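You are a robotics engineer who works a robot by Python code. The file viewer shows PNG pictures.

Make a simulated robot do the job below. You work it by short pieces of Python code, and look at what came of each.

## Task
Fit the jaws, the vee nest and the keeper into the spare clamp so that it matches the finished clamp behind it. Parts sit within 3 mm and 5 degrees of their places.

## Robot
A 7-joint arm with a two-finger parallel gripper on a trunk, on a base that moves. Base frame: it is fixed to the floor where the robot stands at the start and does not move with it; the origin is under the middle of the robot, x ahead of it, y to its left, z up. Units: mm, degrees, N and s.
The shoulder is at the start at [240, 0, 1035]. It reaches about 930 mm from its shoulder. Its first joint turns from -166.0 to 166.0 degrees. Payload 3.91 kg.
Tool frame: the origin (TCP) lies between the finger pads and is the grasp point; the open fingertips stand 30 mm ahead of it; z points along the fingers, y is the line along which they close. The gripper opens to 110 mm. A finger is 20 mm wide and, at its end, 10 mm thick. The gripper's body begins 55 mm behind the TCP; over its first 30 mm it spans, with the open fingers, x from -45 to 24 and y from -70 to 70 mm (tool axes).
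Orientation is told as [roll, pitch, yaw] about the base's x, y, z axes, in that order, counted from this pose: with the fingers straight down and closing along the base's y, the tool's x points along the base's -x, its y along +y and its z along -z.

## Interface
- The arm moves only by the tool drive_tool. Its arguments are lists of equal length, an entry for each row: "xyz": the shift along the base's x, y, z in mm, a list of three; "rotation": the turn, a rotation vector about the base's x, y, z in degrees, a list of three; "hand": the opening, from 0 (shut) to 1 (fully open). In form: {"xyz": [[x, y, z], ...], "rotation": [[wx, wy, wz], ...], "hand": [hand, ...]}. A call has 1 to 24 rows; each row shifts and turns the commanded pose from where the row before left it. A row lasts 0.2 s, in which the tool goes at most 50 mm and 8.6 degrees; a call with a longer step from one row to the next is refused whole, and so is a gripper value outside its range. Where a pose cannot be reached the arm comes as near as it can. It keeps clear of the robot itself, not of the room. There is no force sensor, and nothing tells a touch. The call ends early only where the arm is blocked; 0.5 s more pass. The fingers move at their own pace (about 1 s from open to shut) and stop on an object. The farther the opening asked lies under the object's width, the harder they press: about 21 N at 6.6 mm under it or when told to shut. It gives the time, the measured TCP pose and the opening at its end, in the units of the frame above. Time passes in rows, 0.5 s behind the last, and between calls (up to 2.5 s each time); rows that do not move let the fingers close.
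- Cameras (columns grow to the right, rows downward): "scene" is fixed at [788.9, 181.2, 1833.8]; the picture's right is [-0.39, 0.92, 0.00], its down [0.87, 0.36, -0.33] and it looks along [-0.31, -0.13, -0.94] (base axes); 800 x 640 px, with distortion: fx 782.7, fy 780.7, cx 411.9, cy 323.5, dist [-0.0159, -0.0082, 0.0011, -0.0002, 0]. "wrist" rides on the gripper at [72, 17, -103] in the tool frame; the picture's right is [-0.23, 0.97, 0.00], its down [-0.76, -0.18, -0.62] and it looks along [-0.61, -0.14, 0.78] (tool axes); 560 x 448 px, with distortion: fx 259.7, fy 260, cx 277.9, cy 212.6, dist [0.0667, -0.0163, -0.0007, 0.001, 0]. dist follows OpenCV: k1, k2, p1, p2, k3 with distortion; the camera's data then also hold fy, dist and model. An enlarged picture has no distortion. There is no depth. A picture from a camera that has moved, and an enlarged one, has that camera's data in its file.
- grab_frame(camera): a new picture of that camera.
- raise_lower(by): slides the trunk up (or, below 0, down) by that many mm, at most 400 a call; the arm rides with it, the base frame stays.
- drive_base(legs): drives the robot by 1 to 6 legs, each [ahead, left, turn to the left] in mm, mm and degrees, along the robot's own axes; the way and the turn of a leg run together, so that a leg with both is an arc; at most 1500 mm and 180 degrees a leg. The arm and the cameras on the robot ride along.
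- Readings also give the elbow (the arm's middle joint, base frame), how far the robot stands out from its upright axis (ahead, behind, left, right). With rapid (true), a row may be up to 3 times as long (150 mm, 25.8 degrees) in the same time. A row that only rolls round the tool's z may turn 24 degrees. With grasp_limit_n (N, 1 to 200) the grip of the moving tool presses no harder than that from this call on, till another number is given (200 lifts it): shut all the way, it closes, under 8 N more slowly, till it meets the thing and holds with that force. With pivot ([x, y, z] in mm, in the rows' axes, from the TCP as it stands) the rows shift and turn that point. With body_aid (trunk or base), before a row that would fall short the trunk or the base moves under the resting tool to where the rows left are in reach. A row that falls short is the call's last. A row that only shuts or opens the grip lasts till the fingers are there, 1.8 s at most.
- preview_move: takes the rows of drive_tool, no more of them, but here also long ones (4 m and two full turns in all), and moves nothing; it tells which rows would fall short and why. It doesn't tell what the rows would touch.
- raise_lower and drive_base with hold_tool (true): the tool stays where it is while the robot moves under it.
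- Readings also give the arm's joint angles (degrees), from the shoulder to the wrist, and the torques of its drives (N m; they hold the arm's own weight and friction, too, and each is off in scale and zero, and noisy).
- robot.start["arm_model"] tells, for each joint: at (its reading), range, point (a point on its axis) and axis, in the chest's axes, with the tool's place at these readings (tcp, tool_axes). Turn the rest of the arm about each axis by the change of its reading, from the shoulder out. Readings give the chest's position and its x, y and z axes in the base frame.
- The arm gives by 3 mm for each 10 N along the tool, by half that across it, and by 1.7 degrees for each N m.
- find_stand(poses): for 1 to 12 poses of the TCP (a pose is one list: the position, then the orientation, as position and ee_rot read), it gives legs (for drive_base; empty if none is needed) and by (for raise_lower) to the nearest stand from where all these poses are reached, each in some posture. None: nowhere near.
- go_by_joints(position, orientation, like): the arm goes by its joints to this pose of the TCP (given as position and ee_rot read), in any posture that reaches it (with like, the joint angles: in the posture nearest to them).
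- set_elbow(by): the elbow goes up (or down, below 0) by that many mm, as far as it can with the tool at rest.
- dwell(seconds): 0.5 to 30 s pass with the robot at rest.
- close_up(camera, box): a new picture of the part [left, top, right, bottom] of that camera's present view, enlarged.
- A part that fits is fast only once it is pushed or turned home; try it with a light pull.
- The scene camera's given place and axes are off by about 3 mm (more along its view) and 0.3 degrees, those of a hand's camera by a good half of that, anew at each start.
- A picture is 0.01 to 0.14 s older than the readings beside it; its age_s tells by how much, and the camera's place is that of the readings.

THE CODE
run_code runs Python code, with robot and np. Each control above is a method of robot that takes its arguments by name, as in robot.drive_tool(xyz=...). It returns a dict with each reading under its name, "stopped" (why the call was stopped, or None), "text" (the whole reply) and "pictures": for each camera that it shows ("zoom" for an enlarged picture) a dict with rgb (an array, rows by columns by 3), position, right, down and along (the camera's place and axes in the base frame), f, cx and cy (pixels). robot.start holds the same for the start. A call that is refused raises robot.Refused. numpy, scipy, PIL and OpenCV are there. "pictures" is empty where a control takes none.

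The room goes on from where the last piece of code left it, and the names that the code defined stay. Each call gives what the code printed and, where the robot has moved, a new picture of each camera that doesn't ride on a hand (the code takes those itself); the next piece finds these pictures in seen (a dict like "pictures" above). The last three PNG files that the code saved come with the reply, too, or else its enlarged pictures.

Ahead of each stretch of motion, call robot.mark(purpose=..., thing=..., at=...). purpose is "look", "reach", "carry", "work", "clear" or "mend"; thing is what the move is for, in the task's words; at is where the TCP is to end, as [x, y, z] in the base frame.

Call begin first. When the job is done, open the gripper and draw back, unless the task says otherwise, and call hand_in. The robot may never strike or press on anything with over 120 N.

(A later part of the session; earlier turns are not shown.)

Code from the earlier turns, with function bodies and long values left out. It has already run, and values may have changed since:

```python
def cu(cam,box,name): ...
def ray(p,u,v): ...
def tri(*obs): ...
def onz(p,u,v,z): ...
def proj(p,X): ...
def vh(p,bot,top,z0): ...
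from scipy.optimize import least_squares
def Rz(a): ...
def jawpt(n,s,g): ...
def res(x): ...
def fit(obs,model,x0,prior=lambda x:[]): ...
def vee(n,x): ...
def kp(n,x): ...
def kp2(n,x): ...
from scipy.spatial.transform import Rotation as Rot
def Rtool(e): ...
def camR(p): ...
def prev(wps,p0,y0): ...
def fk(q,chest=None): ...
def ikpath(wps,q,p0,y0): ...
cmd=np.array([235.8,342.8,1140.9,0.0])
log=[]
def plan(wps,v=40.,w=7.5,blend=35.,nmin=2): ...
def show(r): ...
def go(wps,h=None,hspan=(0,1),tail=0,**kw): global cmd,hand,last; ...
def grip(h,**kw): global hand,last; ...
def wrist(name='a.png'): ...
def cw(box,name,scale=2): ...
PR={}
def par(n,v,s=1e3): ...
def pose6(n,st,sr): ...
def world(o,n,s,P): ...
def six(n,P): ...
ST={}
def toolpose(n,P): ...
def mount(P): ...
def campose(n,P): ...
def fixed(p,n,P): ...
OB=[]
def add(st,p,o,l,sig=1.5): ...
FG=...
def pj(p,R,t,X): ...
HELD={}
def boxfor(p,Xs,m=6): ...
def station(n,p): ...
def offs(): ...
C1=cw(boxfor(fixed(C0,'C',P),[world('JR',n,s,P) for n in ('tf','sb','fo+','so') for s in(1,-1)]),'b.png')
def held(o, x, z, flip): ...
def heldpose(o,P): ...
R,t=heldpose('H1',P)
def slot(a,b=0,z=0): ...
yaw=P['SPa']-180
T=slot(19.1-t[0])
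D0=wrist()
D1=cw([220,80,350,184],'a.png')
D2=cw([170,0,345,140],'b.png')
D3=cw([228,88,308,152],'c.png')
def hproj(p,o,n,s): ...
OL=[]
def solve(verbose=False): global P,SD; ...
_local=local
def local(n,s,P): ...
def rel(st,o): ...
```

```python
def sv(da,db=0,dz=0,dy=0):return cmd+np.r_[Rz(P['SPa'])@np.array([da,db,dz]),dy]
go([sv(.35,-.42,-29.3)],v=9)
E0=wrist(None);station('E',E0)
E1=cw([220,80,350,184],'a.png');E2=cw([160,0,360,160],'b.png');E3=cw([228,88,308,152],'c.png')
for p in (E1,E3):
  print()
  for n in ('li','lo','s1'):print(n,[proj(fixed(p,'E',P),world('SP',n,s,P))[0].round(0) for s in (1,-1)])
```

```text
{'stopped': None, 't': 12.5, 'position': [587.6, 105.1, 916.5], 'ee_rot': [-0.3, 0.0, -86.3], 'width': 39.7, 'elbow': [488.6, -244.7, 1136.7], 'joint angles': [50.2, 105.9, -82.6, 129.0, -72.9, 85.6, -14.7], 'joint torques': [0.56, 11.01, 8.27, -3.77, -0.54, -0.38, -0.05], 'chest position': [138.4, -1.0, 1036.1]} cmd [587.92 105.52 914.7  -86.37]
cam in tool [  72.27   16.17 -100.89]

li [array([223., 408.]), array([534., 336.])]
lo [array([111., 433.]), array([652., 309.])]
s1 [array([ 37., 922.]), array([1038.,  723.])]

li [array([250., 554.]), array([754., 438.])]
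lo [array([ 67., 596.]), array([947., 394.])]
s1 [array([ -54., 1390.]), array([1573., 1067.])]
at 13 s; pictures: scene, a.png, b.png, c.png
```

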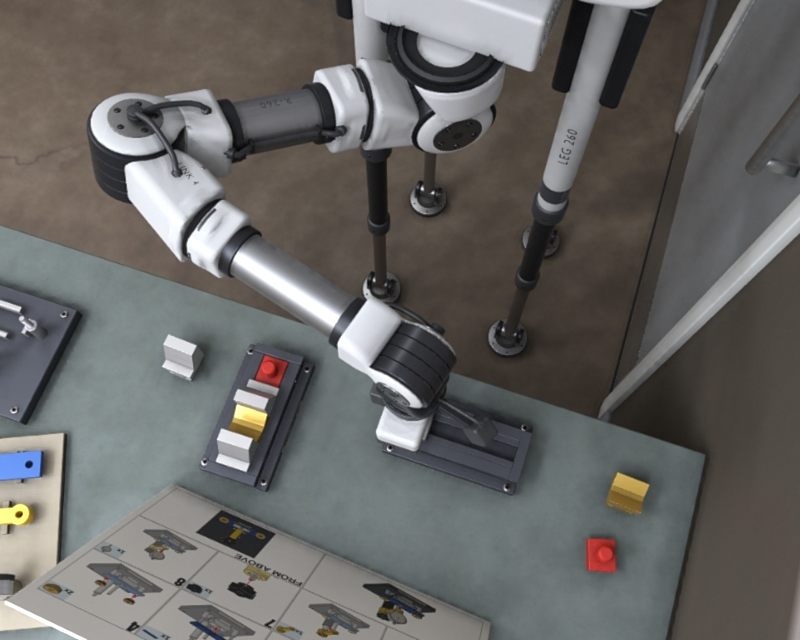

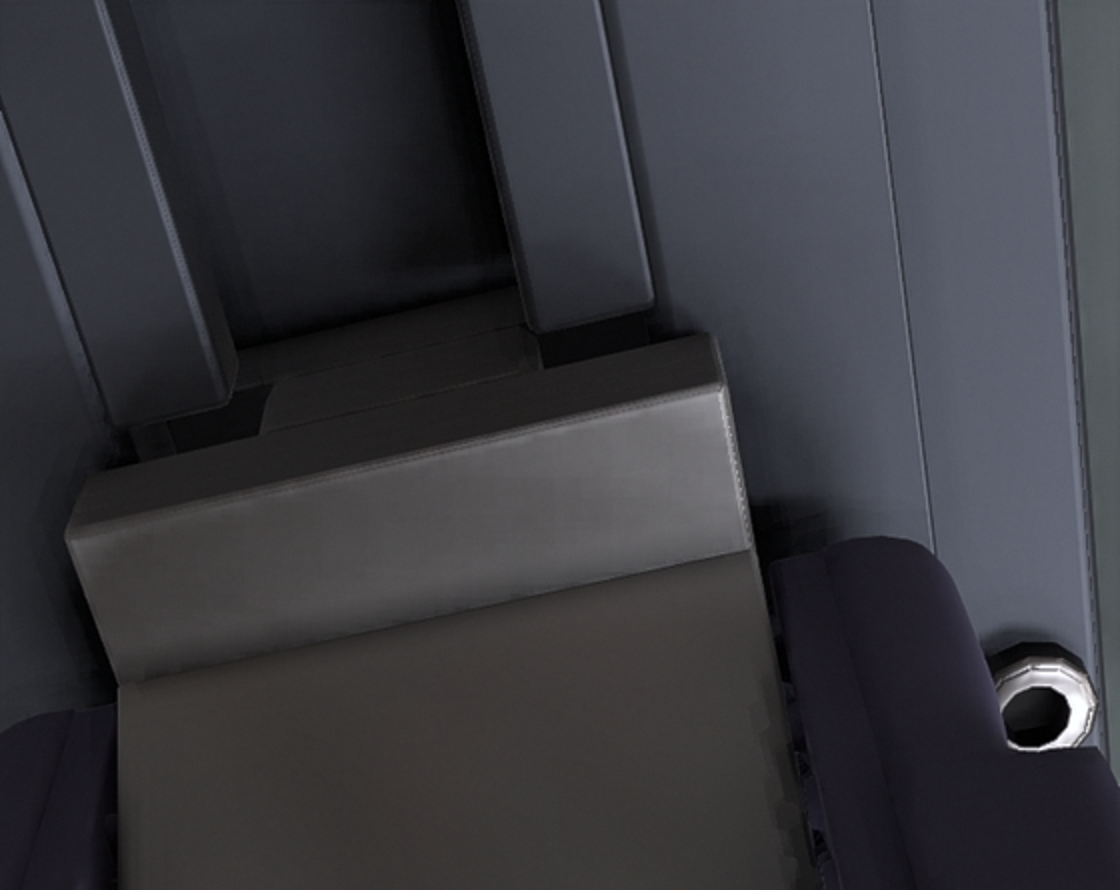

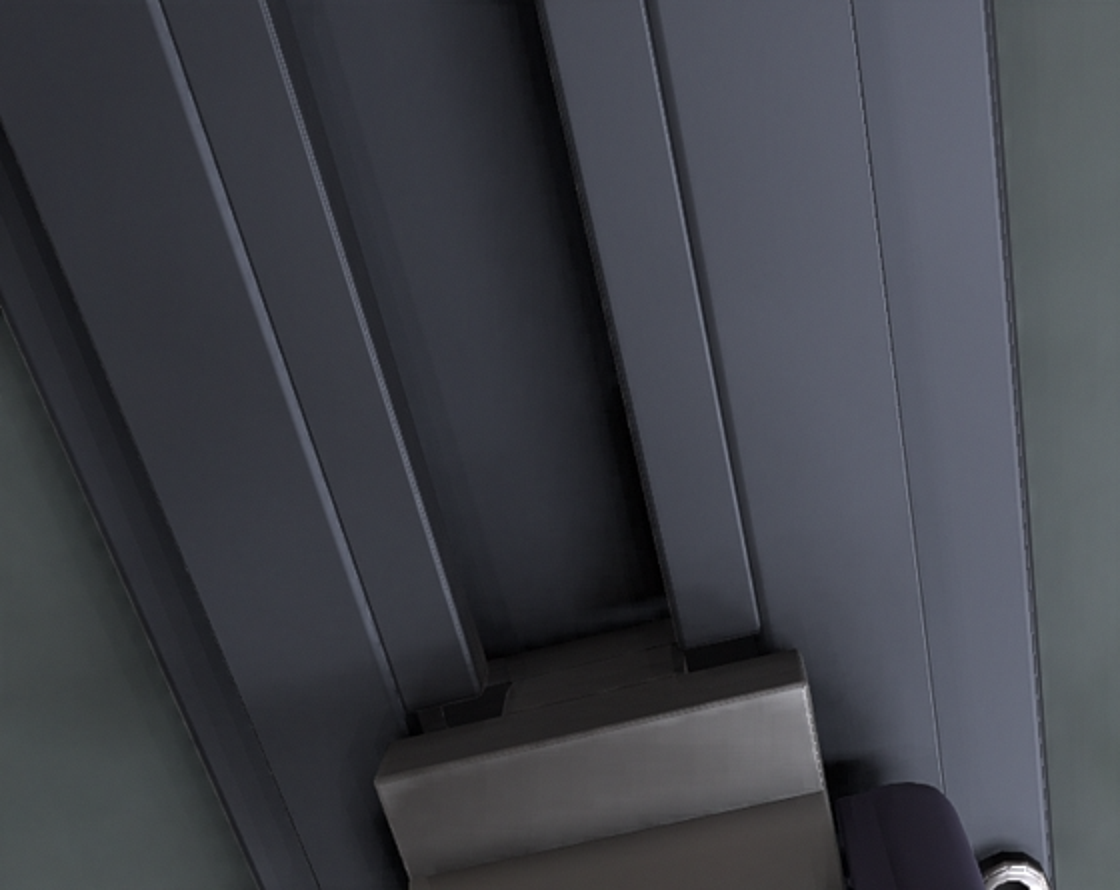

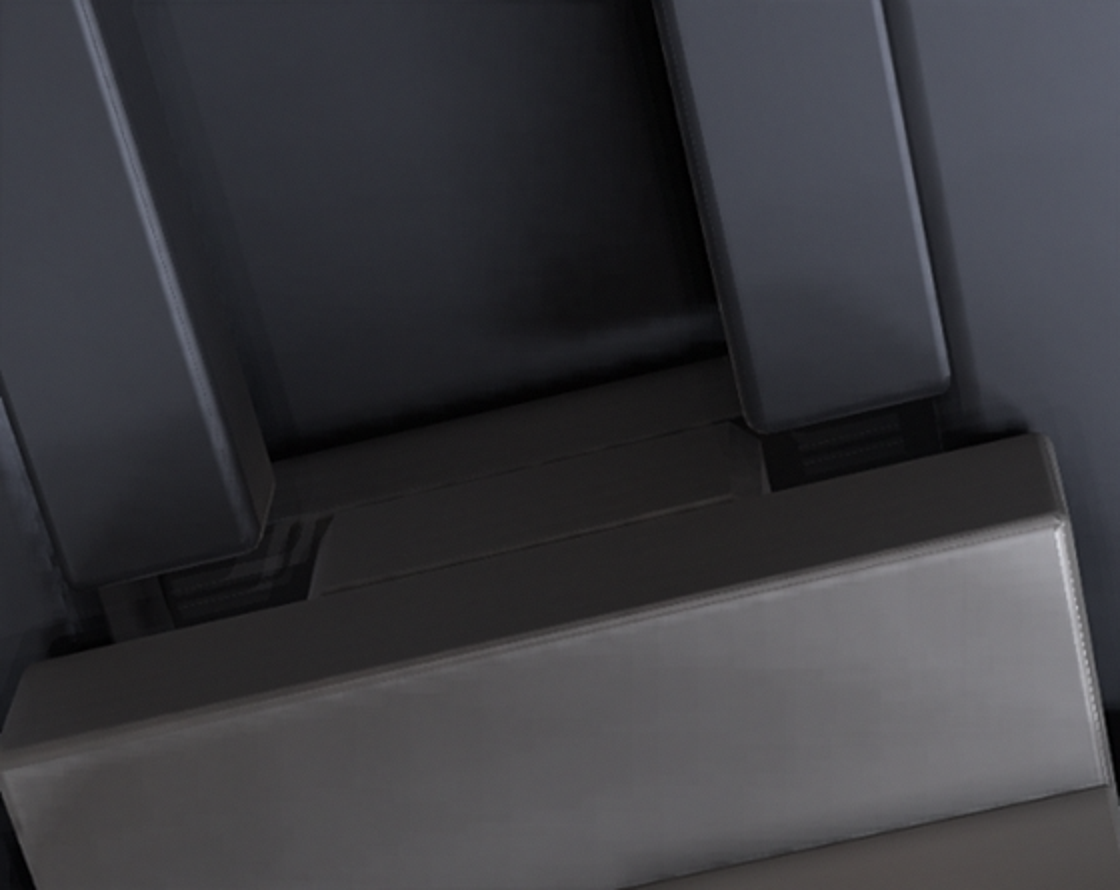

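```python
add('E',E3,'SP',[('li',1,257,548),('li',-1,757,433),('lo',1,73,590),('lo',-1,951,390),('lb',1,273,482)],3)
add('E',E1,'SP',[('s1',-1,1037,717)],2)
for a in [('ro1','ro2',-1,851,0),('ro1','ro2',-1,941,780),('ro1','ro2',1,0,120),('ro1','ro2',1,318,885),('li','lim',1,267,0),('li','lim',-1,541,0),('lo','lom',-1,644,0)]:OL.append(('E',E2,'SP')+a+(2.5,))
solve();offs();lE=rel('E','H1');rel('D','H1');print({k:round(float(P[k]),2) for k in 'zt zr zl zlb zp lp Ls bl bo L W hb hf SPx SPy SPa'.split()})
for k,s in (('FN',1),('FF',1)):print(k,Rz(-P['FIa'])@np.array([P[k+'x']-P['FIx'],P[k+'y']-P['FIy'],0]),P['zin'])
def force(r,r0):
    q=r['joint angles'];p,R,_=fk(q);J=[]
    for i in range(7):
        d=np.array(q,float);d[i]+=.01;p2,R2,_=fk(d);J.append(np.r_[(p2-p)/1000,Rot.from_matrix(R2@R.T).as_rotvec()]/np.radians(.01))
    J=np.array(J);dt=np.array(r['joint torques'])-r0['joint torques']
    Jp=J[:,:3]+np.cross(J[:,3:],[0,0,-.04])
    return -np.linalg.lstsq(Jp,dt,rcond=None)[0]
print(force(log[-1][1],log[-2][1]))
```

```text
rms 0.72 bad [('sc', 'SP', 'e2i', -1, array([-3.5, -0.4]))] lines [-0.1 -1.1 -0.8  0.7 -0.1 -0.2  0.8 -0.2 -0.4 -1.3 -0.5  0.7  0.1  0.1]
W0 [ 235.96  342.51 1140.77] -cmd [ 0.16 -0.29 -0.13] raw [-0.05  0.09  0.24] [0.04 0.02 0.01]
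A [ 590.68  279.59 1031.62] -cmd [ 0.68 -2.41  1.62] raw [ 1.62 -2.39  2.42] [-0.13  0.18 -0.04]
B [698.79 258.82 950.44] -cmd [-0.21 -1.48  0.44] raw [-0.28 -1.93  0.39] [-0.06  0.12  0.  ]
C [699.46 262.08 902.91] -cmd [0.46 0.38 0.91] raw [0.46 0.38 0.91] [-0.09  0.06  0.03]
D [586.64 104.35 945.23] -cmd [-0.88 -0.8   1.23] raw [-1.81 -0.62  0.49] [-0.05  0.15  0.04]
E [587.48 104.22 916.39] -cmd [-0.43 -1.3   1.69] raw [-0.35 -1.31  1.26] [-0.01  0.2   0.16]
part in slot frame [18.58 -0.36 14.29] rot [0.31 0.08 0.06]
part in slot frame [18.72  0.42 43.12] rot [ 0.26  0.13 -0.05]
{'zt': 851.24, 'zr': 29.43, 'zl': 29.29, 'zlb': 22.61, 'zp': 12.58, 'lp': 38.12, 'Ls': 146.29, 'bl': 9.75, 'bo': 17.04, 'L': 35.52, 'W': 39.4, 'hb': 16.74, 'hf': 7.92, 'SPx': 587.93, 'SPy': 90.93, 'SPa': 93.6}
FN [56.01  0.3   0.  ] 14.82661151713195
FF [128.4    0.15   0.  ] 14.82661151713195
[-2.15 -1.77  5.87]
at 13 s; pictures: none, as the robot has not moved
```

```python
T=slot(128.4-5.2);robot.mark(purpose='work',thing='first jaw',at=[round(T[0]),round(T[1]),916])
r0=last;go([sv(10,.3,.4)],v=5)
F=force(last,r0);print(F,np.array(last['position'])-r0['position'])
if not last['stopped'] and last['position'][1]-r0['position'][1]>8 and abs(F[1])<10:
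    go([sv(99.3,0,0)],v=16);print(force(last,r0))
F0=wrist(None);station('F',F0)
F1=cw([180,30,400,206],'a.png');F3=cw([228,88,308,152],'c.png')
for p in (F1,F3):
  print()
  for n in ('e2','e2i','s2'):print(n,[proj(fixed(p,'F',P),world('SP',n,s,P))[0].round(0) for s in (1,-1)])
```

```text
{'stopped': None, 't': 13.7, 'position': [586.8, 112.5, 915.8], 'ee_rot': [-0.3, 0.0, -86.2], 'width': 39.7, 'elbow': [495.4, -234.8, 1137.8], 'joint angles': [48.7, 106.1, -82.9, 128.5, -72.7, 85.5, -13.6], 'joint torques': [0.27, 12.01, 8.91, -4.26, -0.64, -0.65, -0.08], 'chest position': [138.4, -1.0, 1036.0]} cmd [586.99 115.48 915.1  -86.37]
[-0.71 -0.35 -2.42] [-0.8  7.4 -0.7]
cam in tool [  73.25   17.75 -103.39]

e2 [array([ -658., -1380.]), array([  459., -1926.])]
e2i [array([ -509., -1023.]), array([  513., -1470.])]
s2 [array([-513., -940.]), array([  624., -1425.])]

e2 [array([-2466., -4549.]), array([  584., -6043.])]
e2i [array([-2061., -3574.]), array([  732., -4796.])]
s2 [array([-2071., -3346.]), array([ 1035., -4674.])]
at 14 s; pictures: scene, a.png, c.png
```

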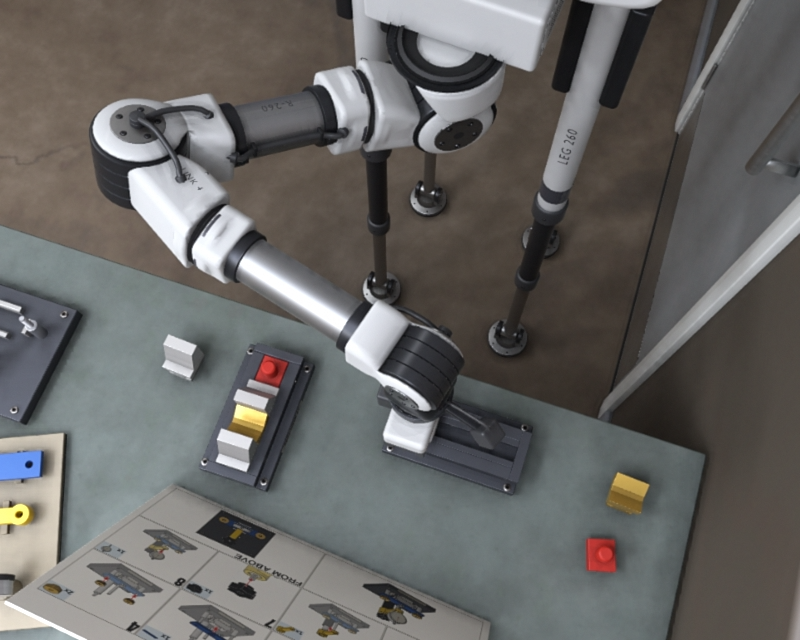

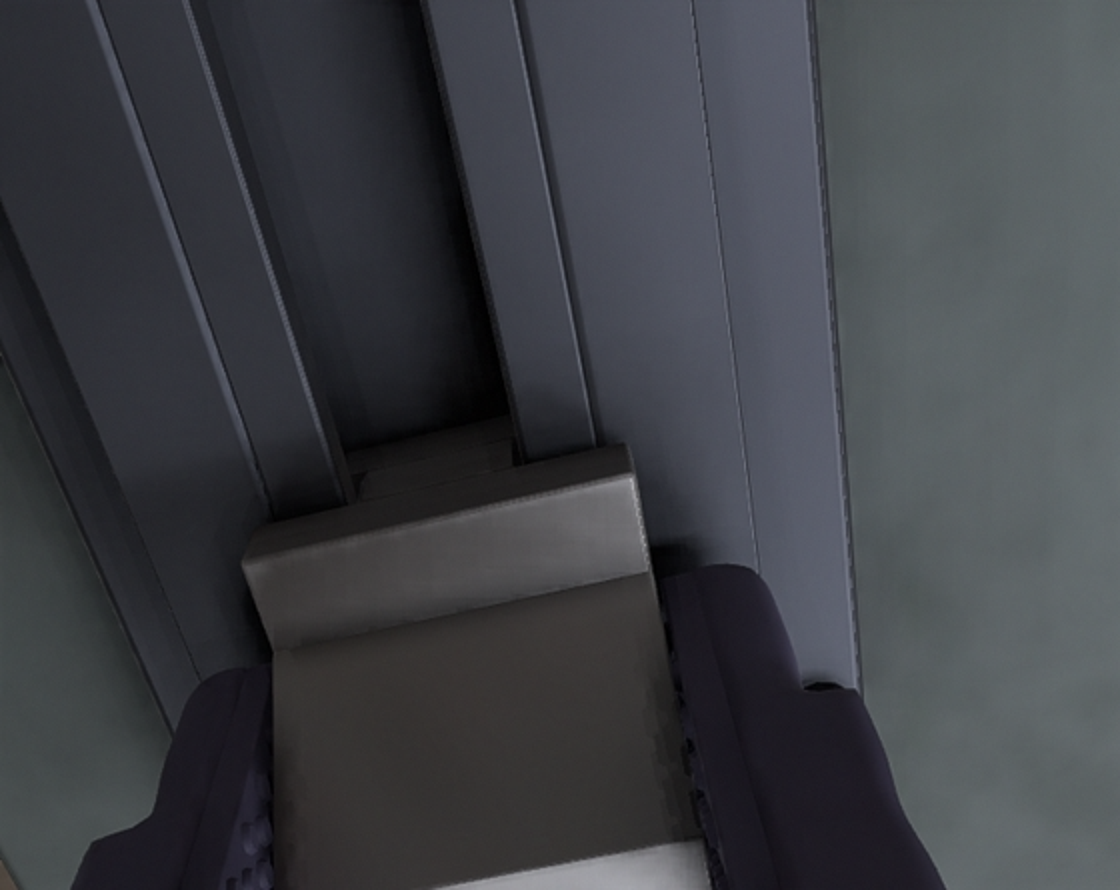

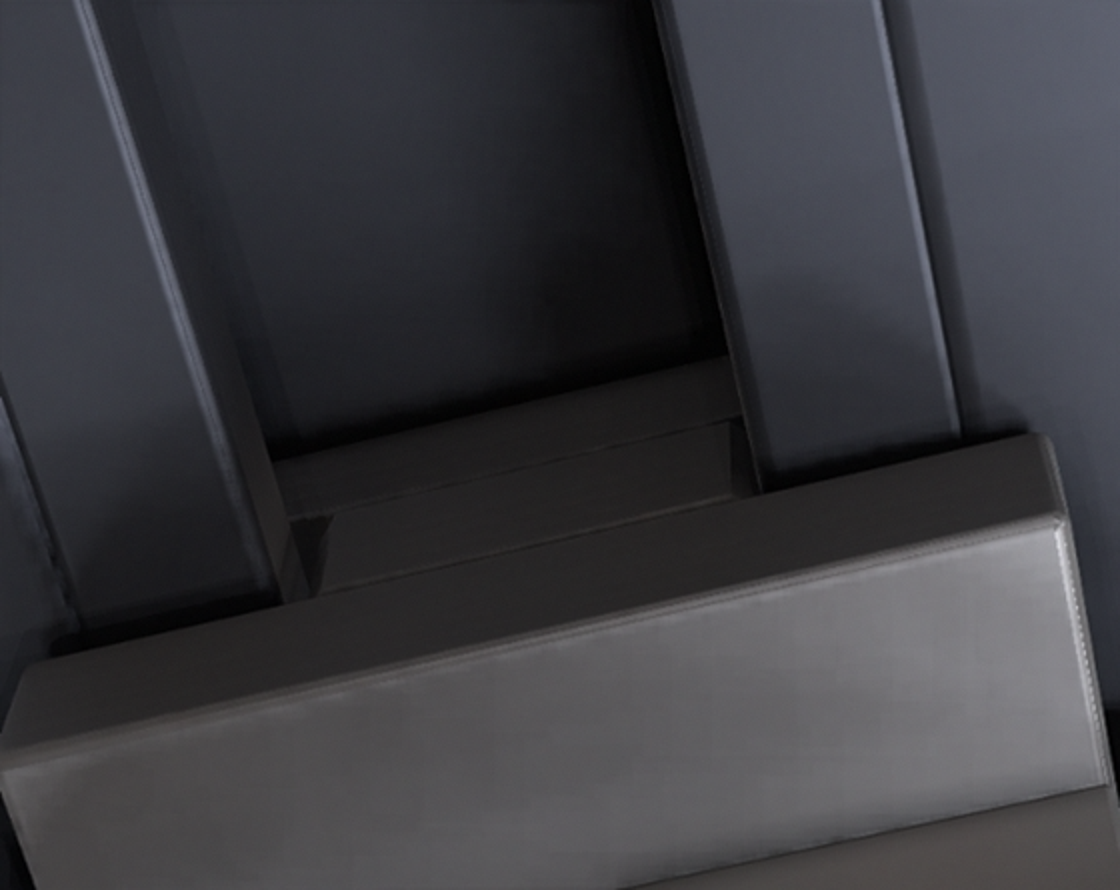

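```python
go([sv(100.6,0,0.3)],v=16);print(force(last,r0))
F0=wrist(None);station('F',F0)
F1=cw([180,30,400,206],'a.png');F3=cw([228,88,308,152],'c.png')
for p in (F1,F3):
  print()
  for n in ('e2','e2i','s2'):print(n,[proj(fixed(p,'F',P),world('SP',n,s,P))[0].round(0) for s in (1,-1)])
```

```text
{'stopped': None, 't': 15.9, 'position': [580.6, 213.8, 915.2], 'ee_rot': [-0.1, 0.0, -86.3], 'width': 39.7, 'elbow': [550.2, -146.3, 1147.5], 'joint angles': [31.1, 108.0, -86.0, 121.9, -72.4, 83.9, -3.2], 'joint torques': [0.18, 12.2, 8.72, -3.89, -0.5, -0.49, -0.01], 'chest position': [138.4, -1.1, 1036.0]} cmd [580.67 215.88 915.4  -86.37]
[ 0.23  0.09 -2.51]
cam in tool [  71.02   15.74 -103.63]

e2 [array([ 96., 421.]), array([727., 267.])]
e2i [array([142., 533.]), array([742., 394.])]
s2 [array([ 97., 482.]), array([792., 317.])]

e2 [array([-407.,  372.]), array([1317.,  -50.])]
e2i [array([-281.,  677.]), array([1358.,  299.])]
s2 [array([-403.,  538.]), array([1494.,   87.])]
at 16 s; pictures: scene, a.png, c.png
```

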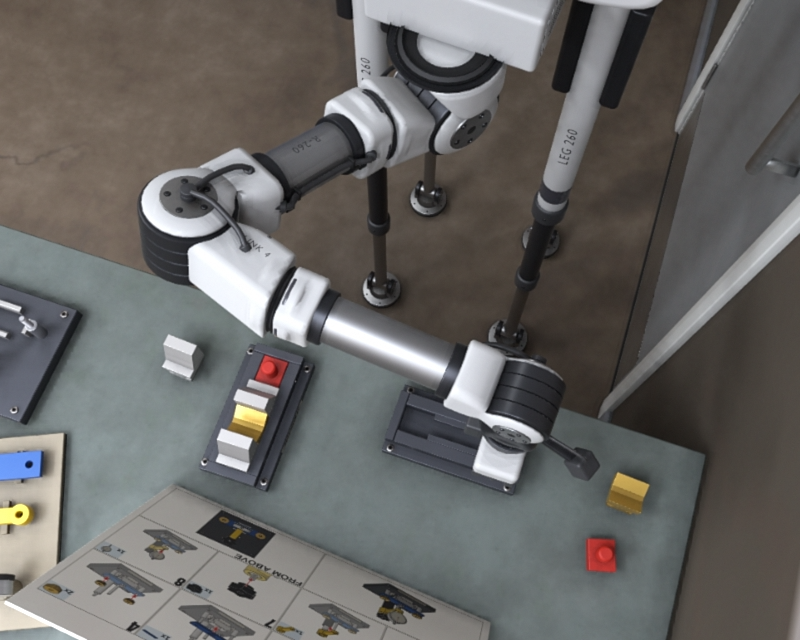

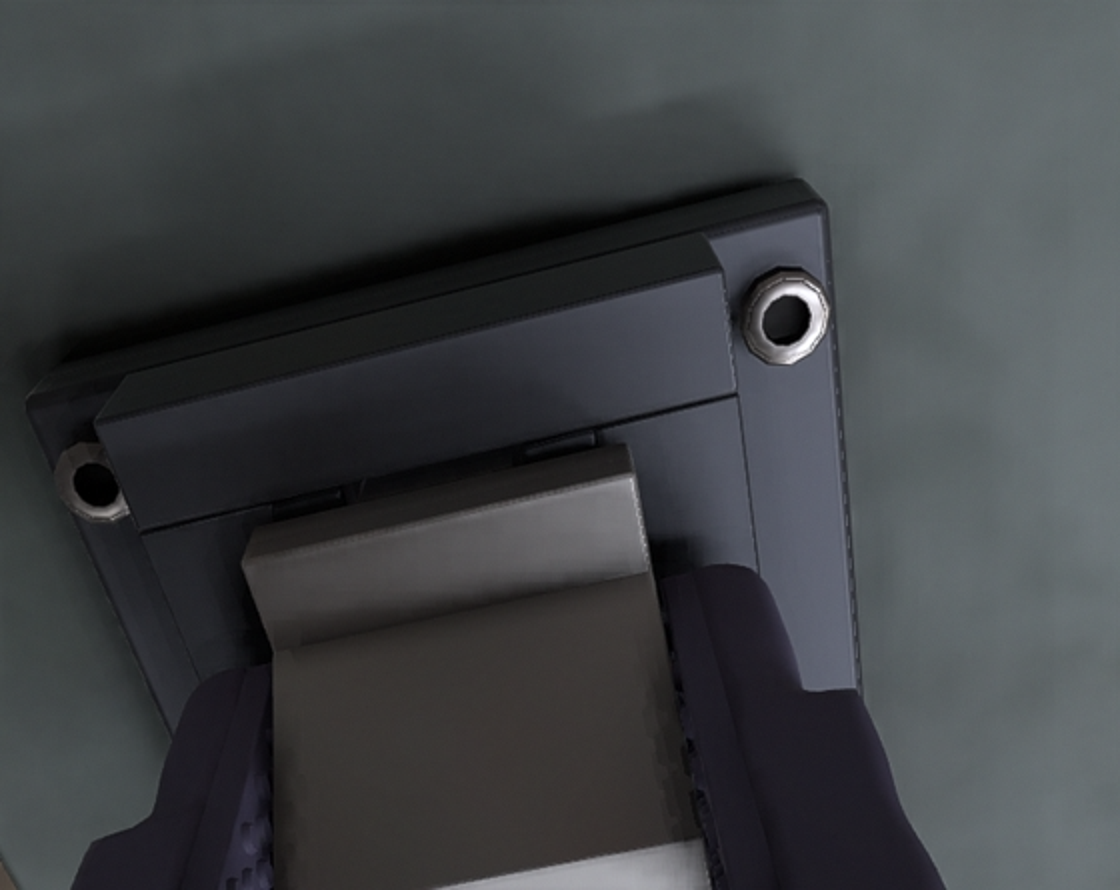

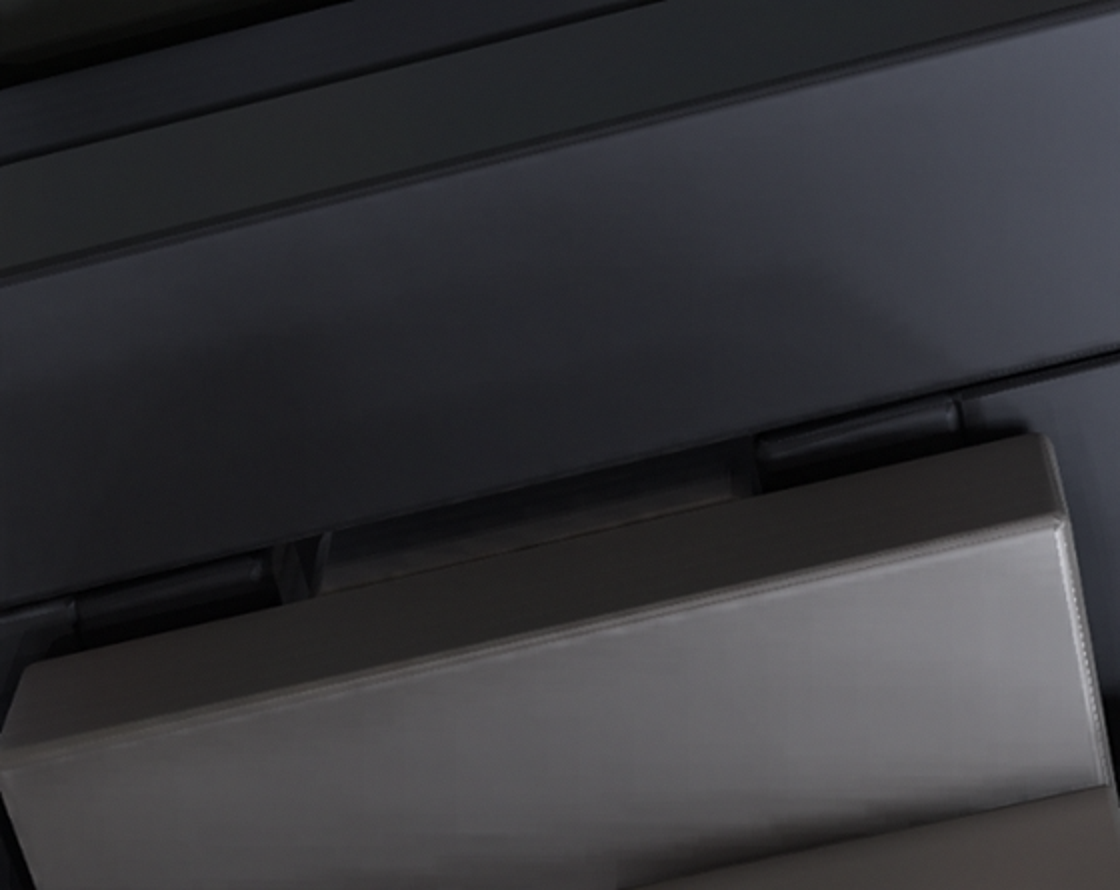

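```python
add('F',F1,'SP',[('e2',1,95,421),('e2',-1,723,268),('e2i',1,141,532),('e2i',-1,738,393),('s2',1,96,485),('s2',-1,787,321),('e2b',1,125,376),('e2b',-1,705,233)],2)
add('F',F3,'SP',[('lo2',1,76,597),('lo2',-1,961,393)],4)
solve();offs();rel('F','H1');print({k:round(float(P[k]),2) for k in 'zt zr zl zlb zp lp Ls bl bo L W hb hf SPx SPy SPa'.split()})
```

```text
rms 0.73 bad [('sc', 'SP', 'e2i', -1, array([-3.5, -0.1]))] lines [-0.1 -1.1 -0.9  0.6 -0.  -0.2  0.7 -0.2 -0.5 -1.4 -0.6  0.8  0.2  0. ]
W0 [ 235.95  342.45 1140.79] -cmd [ 0.15 -0.35 -0.11] raw [-0.05  0.09  0.24] [0.02 0.02 0.01]
A [ 590.65  279.56 1031.54] -cmd [ 0.65 -2.44  1.54] raw [ 1.62 -2.39  2.42] [-0.14  0.17 -0.04]
B [698.77 258.8  950.34] -cmd [-0.23 -1.5   0.34] raw [-0.28 -1.93  0.39] [-0.07  0.12  0.  ]
C [699.46 262.08 902.91] -cmd [0.46 0.38 0.91] raw [0.46 0.38 0.91] [-0.09  0.06  0.03]
D [586.58 104.32 945.23] -cmd [-0.94 -0.82  1.23] raw [-1.81 -0.62  0.49] [-0.05  0.15  0.04]
E [587.42 104.2  916.38] -cmd [-0.49 -1.32  1.68] raw [-0.35 -1.31  1.26] [-0.01  0.2   0.15]
F [580.45 212.35 916.25] -cmd [-0.22 -3.53  0.85] raw [-0.38 -3.67  0.68] [-0.02  0.07  0.12]
part in slot frame [126.97  -0.33  14.24] rot [0.17 0.08 0.01]
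{'zt': 851.2, 'zr': 29.31, 'zl': 29.32, 'zlb': 22.62, 'zp': 13.91, 'lp': 38.14, 'Ls': 146.32, 'bl': 9.75, 'bo': 17.06, 'L': 35.52, 'W': 39.4, 'hb': 16.74, 'hf': 7.91, 'SPx': 587.87, 'SPy': 90.91, 'SPa': 93.6}
at 16 s; pictures: none, as the robot has not moved
```

```python
rF=last;go([sv(2.0,0,0)],v=3);print(force(last,rF))
G0=wrist(None);station('G',G0)
G1=cw([180,30,400,206],'a.png');G3=cw([228,88,308,152],'c.png')
```

```text
{'stopped': None, 't': 16.6, 'position': [580.6, 215.0, 915.7], 'ee_rot': [-0.1, 0.0, -86.3], 'width': 39.7, 'elbow': [549.3, -143.6, 1149.5], 'joint angles': [30.8, 108.0, -86.0, 121.8, -72.5, 83.9, -3.1], 'joint torques': [-0.52, 12.49, 9.05, -3.81, -0.2, -0.67, -0.03], 'chest position': [138.5, -1.1, 1036.0]} cmd [580.55 217.88 915.4  -86.37]
[ 0.86 -0.87 -0.95]
cam in tool [  72.6    16.04 -103.03]
at 17 s; pictures: scene, a.png, c.png
```

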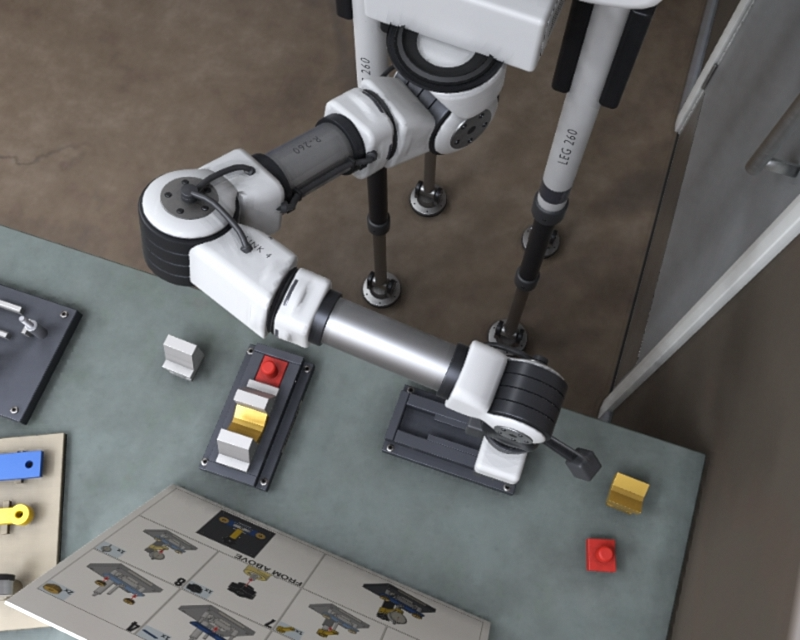

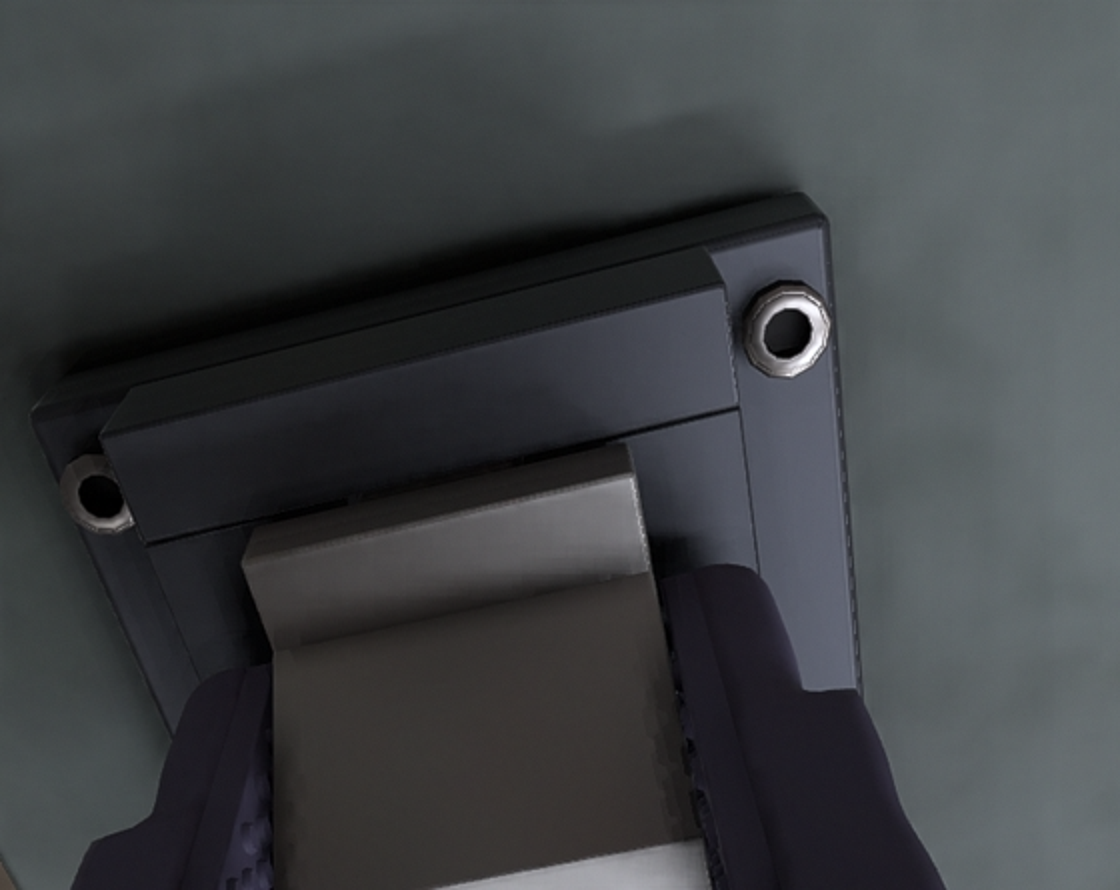

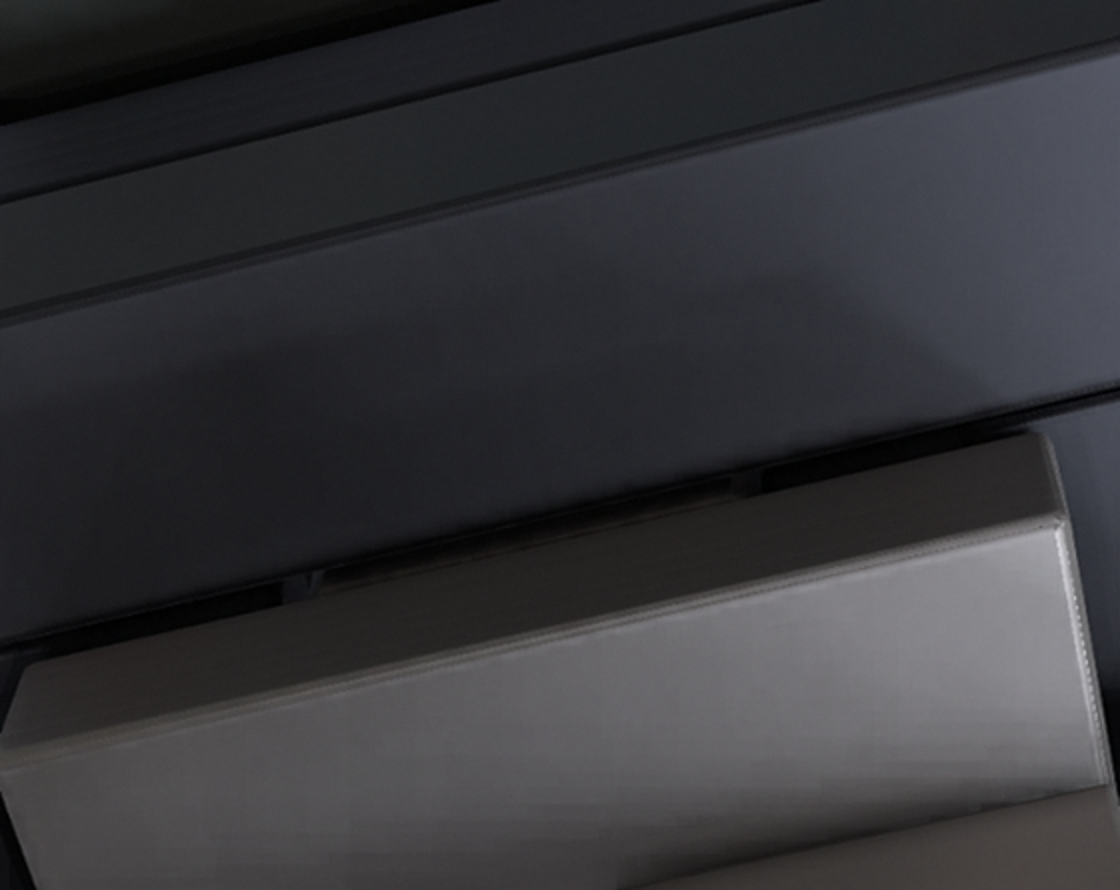

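```python
robot.mark(purpose='clear',thing='first jaw',at=[581,217,975])
grip(0.56)
robot.mark(purpose='reach',thing='vee nest',at=[571,378,900])
print(P['VEx'],P['VEy'],P['VEa'])
x,y,a=P['VEx'],P['VEy']+1.5,P['VEa']
go([[cmd[0],cmd[1]-1.5,990,cmd[3]],[x,y,990,a],[x,y,936,a]],blend=[32,40])
print(last['stands out'])
H0=wrist();station('H',H0)
H1=cw(boxfor(fixed(H0,'H',P),[world('VE',n,s,P) for n in ('vt+','vt-','fb','fo-') for s in(1,-1)]),'b.png')
for n in ('fo-','fb','vt-','vv-','vv+','vt+'):print(n,[proj(fixed(H1,'H',P),world('VE',n,s,P))[0].round(0) for s in (-1,1)])
```

```text
{'stopped': None, 't': 17.6, 'position': [581.7, 216.4, 914.0], 'ee_rot': [-0.1, 0.0, -86.3], 'width': 61.6, 'elbow': [551.0, -141.4, 1153.3], 'joint angles': [30.5, 107.9, -86.3, 121.7, -72.7, 83.7, -3.0], 'joint torques': [1.23, 12.71, 9.49, -2.95, 0.03, 0.06, -0.04], 'chest position': [138.7, -0.8, 1035.9]} cmd [580.55 217.88 915.4  -86.37]
570.760102705564 377.9183831010232 0.5079655343520808
{'stopped': None, 't': 21.5, 'position': [571.1, 377.6, 938.0], 'ee_rot': [0.2, 0.2, 0.5], 'width': 61.6, 'elbow': [596.0, 18.2, 1097.2], 'joint angles': [2.7, 99.4, -82.3, 100.9, -79.3, 95.5, -81.1], 'joint torques': [1.44, 15.62, 10.28, -2.05, -0.03, 0.01, 0.01], 'chest position': [138.7, -1.0, 1036.4]} cmd [570.76 379.42 936.     0.51]
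[661.0, 340.0, 433.0, 340.0]
cam in tool [  72.91   17.39 -101.09]
fo- [array([330., 164.]), array([729.,  67.])]
fb [array([240., 259.]), array([813., 122.])]
vt- [array([209., 358.]), array([833., 211.])]
vv- [array([293., 512.]), array([862., 384.])]
vv+ [array([321., 597.]), array([878., 475.])]
vt+ [array([372., 835.]), array([924., 721.])]
at 21 s; pictures: scene, a.png, b.png
```

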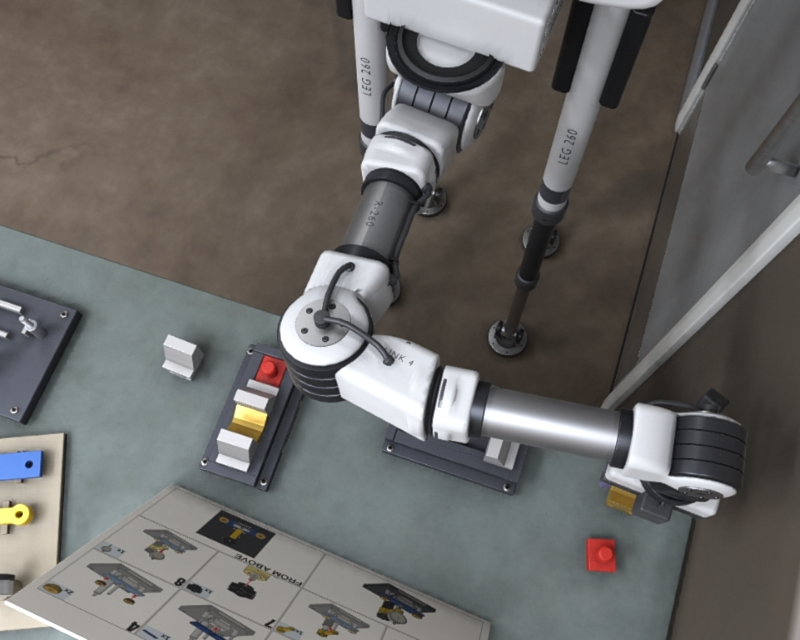

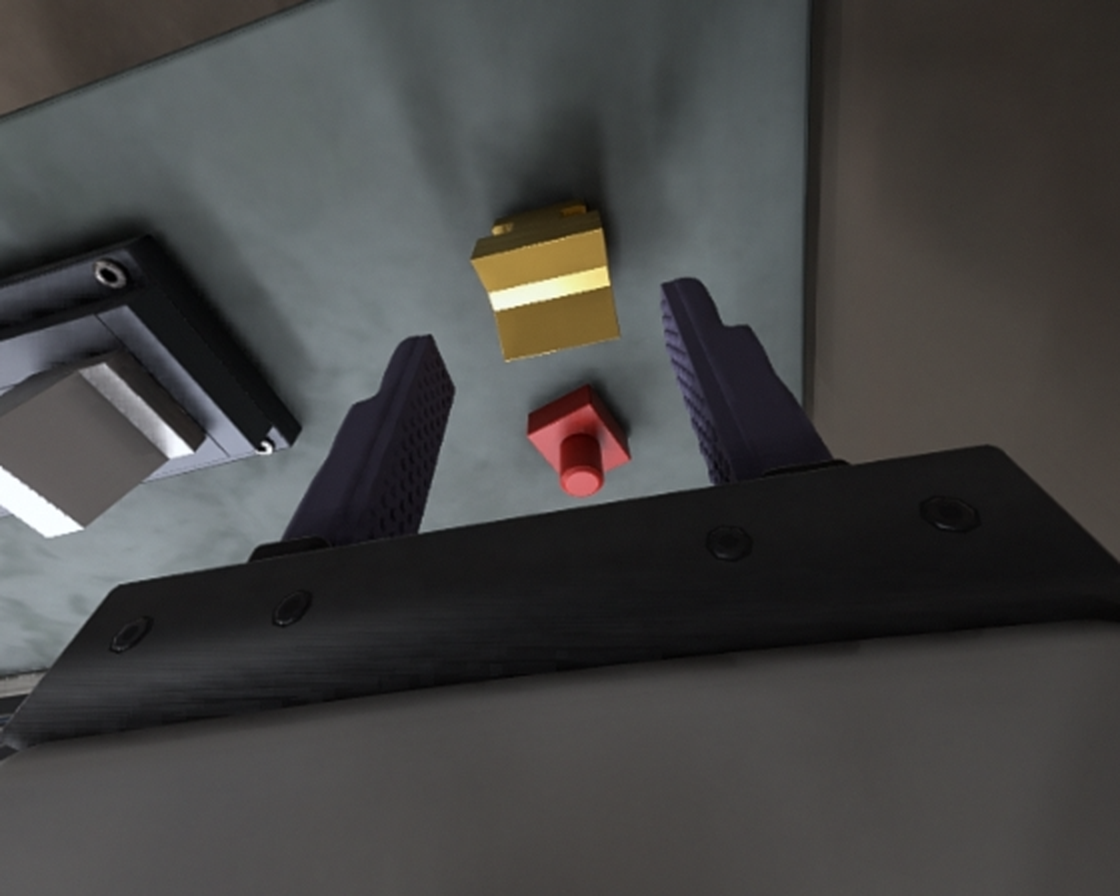

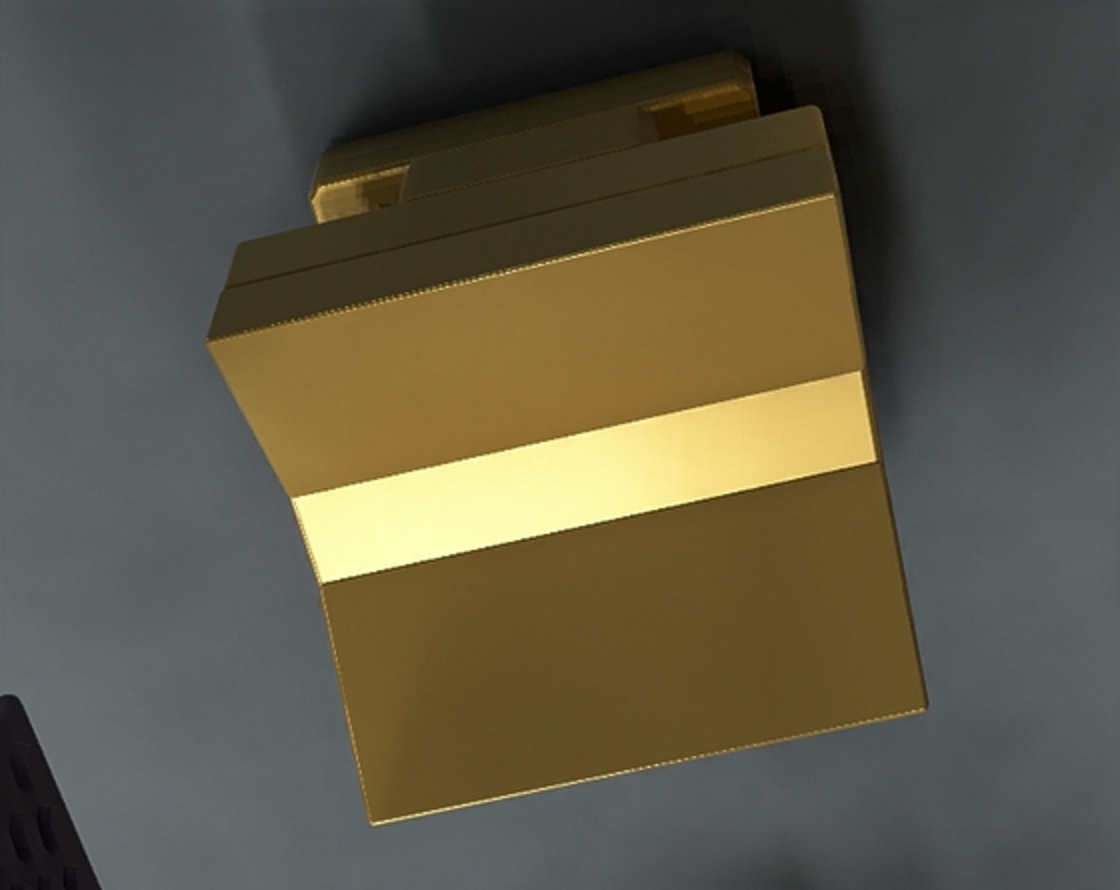

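```python
add('H',H1,'VE',[('fo-',-1,328,149),('fo-',1,731,50),('fb',-1,239,243),('fb',1,816,104),('vt-',-1,207,343),('vt-',1,836,193),('vv-',-1,291,497),('vv-',1,863,369),('vv+',-1,320,583),('vv+',1,879,461),('vt+',-1,371,826),('vt+',1,928,709)],2)
H2=cw([250,185,330,249],'c.png')
for n in ('kb-','kb+','kt-','kt+','kk'):print(n,[proj(fixed(H2,'H',P),world('KE',n,s,P))[0].round(0) for s in (1,-1)])
solve();R,t=toolpose('H',P);print(t,t-cmd[:3],P['VEx'],P['VEy'],P['VEa'],P['zt'])
d=np.array([P['VEx'],P['VEy'],P['zt']+48.8])-t;print(d)
assert np.abs(d[:2]).max()<3
go([cmd+np.r_[d,0]],h=0.48,hspan=(0.4,1),v=20)
grip(0.0)
I0=wrist(None);station('I',I0)
I1=cw([215,100,335,196],'b.png')
held('H2',0,48.8,1)
for n in ('fo-','fb','vt-','vv-','vv+','vt+'):print(n,[hproj(I1,'H2',n,s) for s in (-1,1)])
```

```text
kb- [array([620., 101.]), array([199., 316.])]
kb+ [array([888., 483.]), array([487., 666.])]
kt- [array([635., 247.]), array([190., 466.])]
kt+ [array([915., 636.]), array([494., 822.])]
kk [array([577., 809.]), array([577., 809.])]
rms 0.71 bad [('sc', 'SP', 'e2i', -1, array([-3.5, -0.1]))] lines [-0.1 -1.1 -0.9  0.6 -0.  -0.2  0.7 -0.2 -0.5 -1.4 -0.6  0.8  0.2  0. ]
[572.62 377.83 937.33] [ 1.86 -1.59  1.33] 570.5401039145455 377.93656452695535 0.5294723340814759 851.2010885503421
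[ -2.08   0.1  -37.33]
{'stopped': None, 't': 23.1, 'position': [568.5, 377.7, 898.7], 'ee_rot': [-0.2, -0.1, 0.5], 'width': 52.9, 'elbow': [599.0, 19.2, 1083.9], 'joint angles': [2.7, 96.9, -85.7, 102.4, -82.3, 92.9, -80.3], 'joint torques': [1.25, 15.53, 10.42, -1.54, 0.01, 0.07, -0.05], 'chest position': [138.7, -0.9, 1036.4]} cmd [568.68 379.52 898.67   0.51]
{'stopped': None, 't': 24.4, 'position': [568.5, 377.6, 898.6], 'ee_rot': [-0.2, -0.1, 0.5], 'width': 40.0, 'elbow': [599.0, 19.2, 1083.9], 'joint angles': [2.7, 96.9, -85.7, 102.4, -82.3, 92.9, -80.3], 'joint torques': [0.86, 15.94, 10.47, -1.8, 0.05, 0.11, -0.03], 'chest position': [138.7, -0.9, 1036.4]} cmd [568.68 379.52 898.67   0.51]
cam in tool [  72.06   17.87 -102.59]
fo- [array([271., 305.]), array([731., 199.])]
fb [array([162., 434.]), array([832., 284.])]
vt- [array([116., 579.]), array([861., 417.])]
vv- [array([223., 726.]), array([887., 588.])]
vv+ [array([257., 816.]), array([904., 686.])]
vt+ [array([ 316., 1089.]), array([956., 971.])]
at 24 s; pictures: scene, c.png, b.png
```

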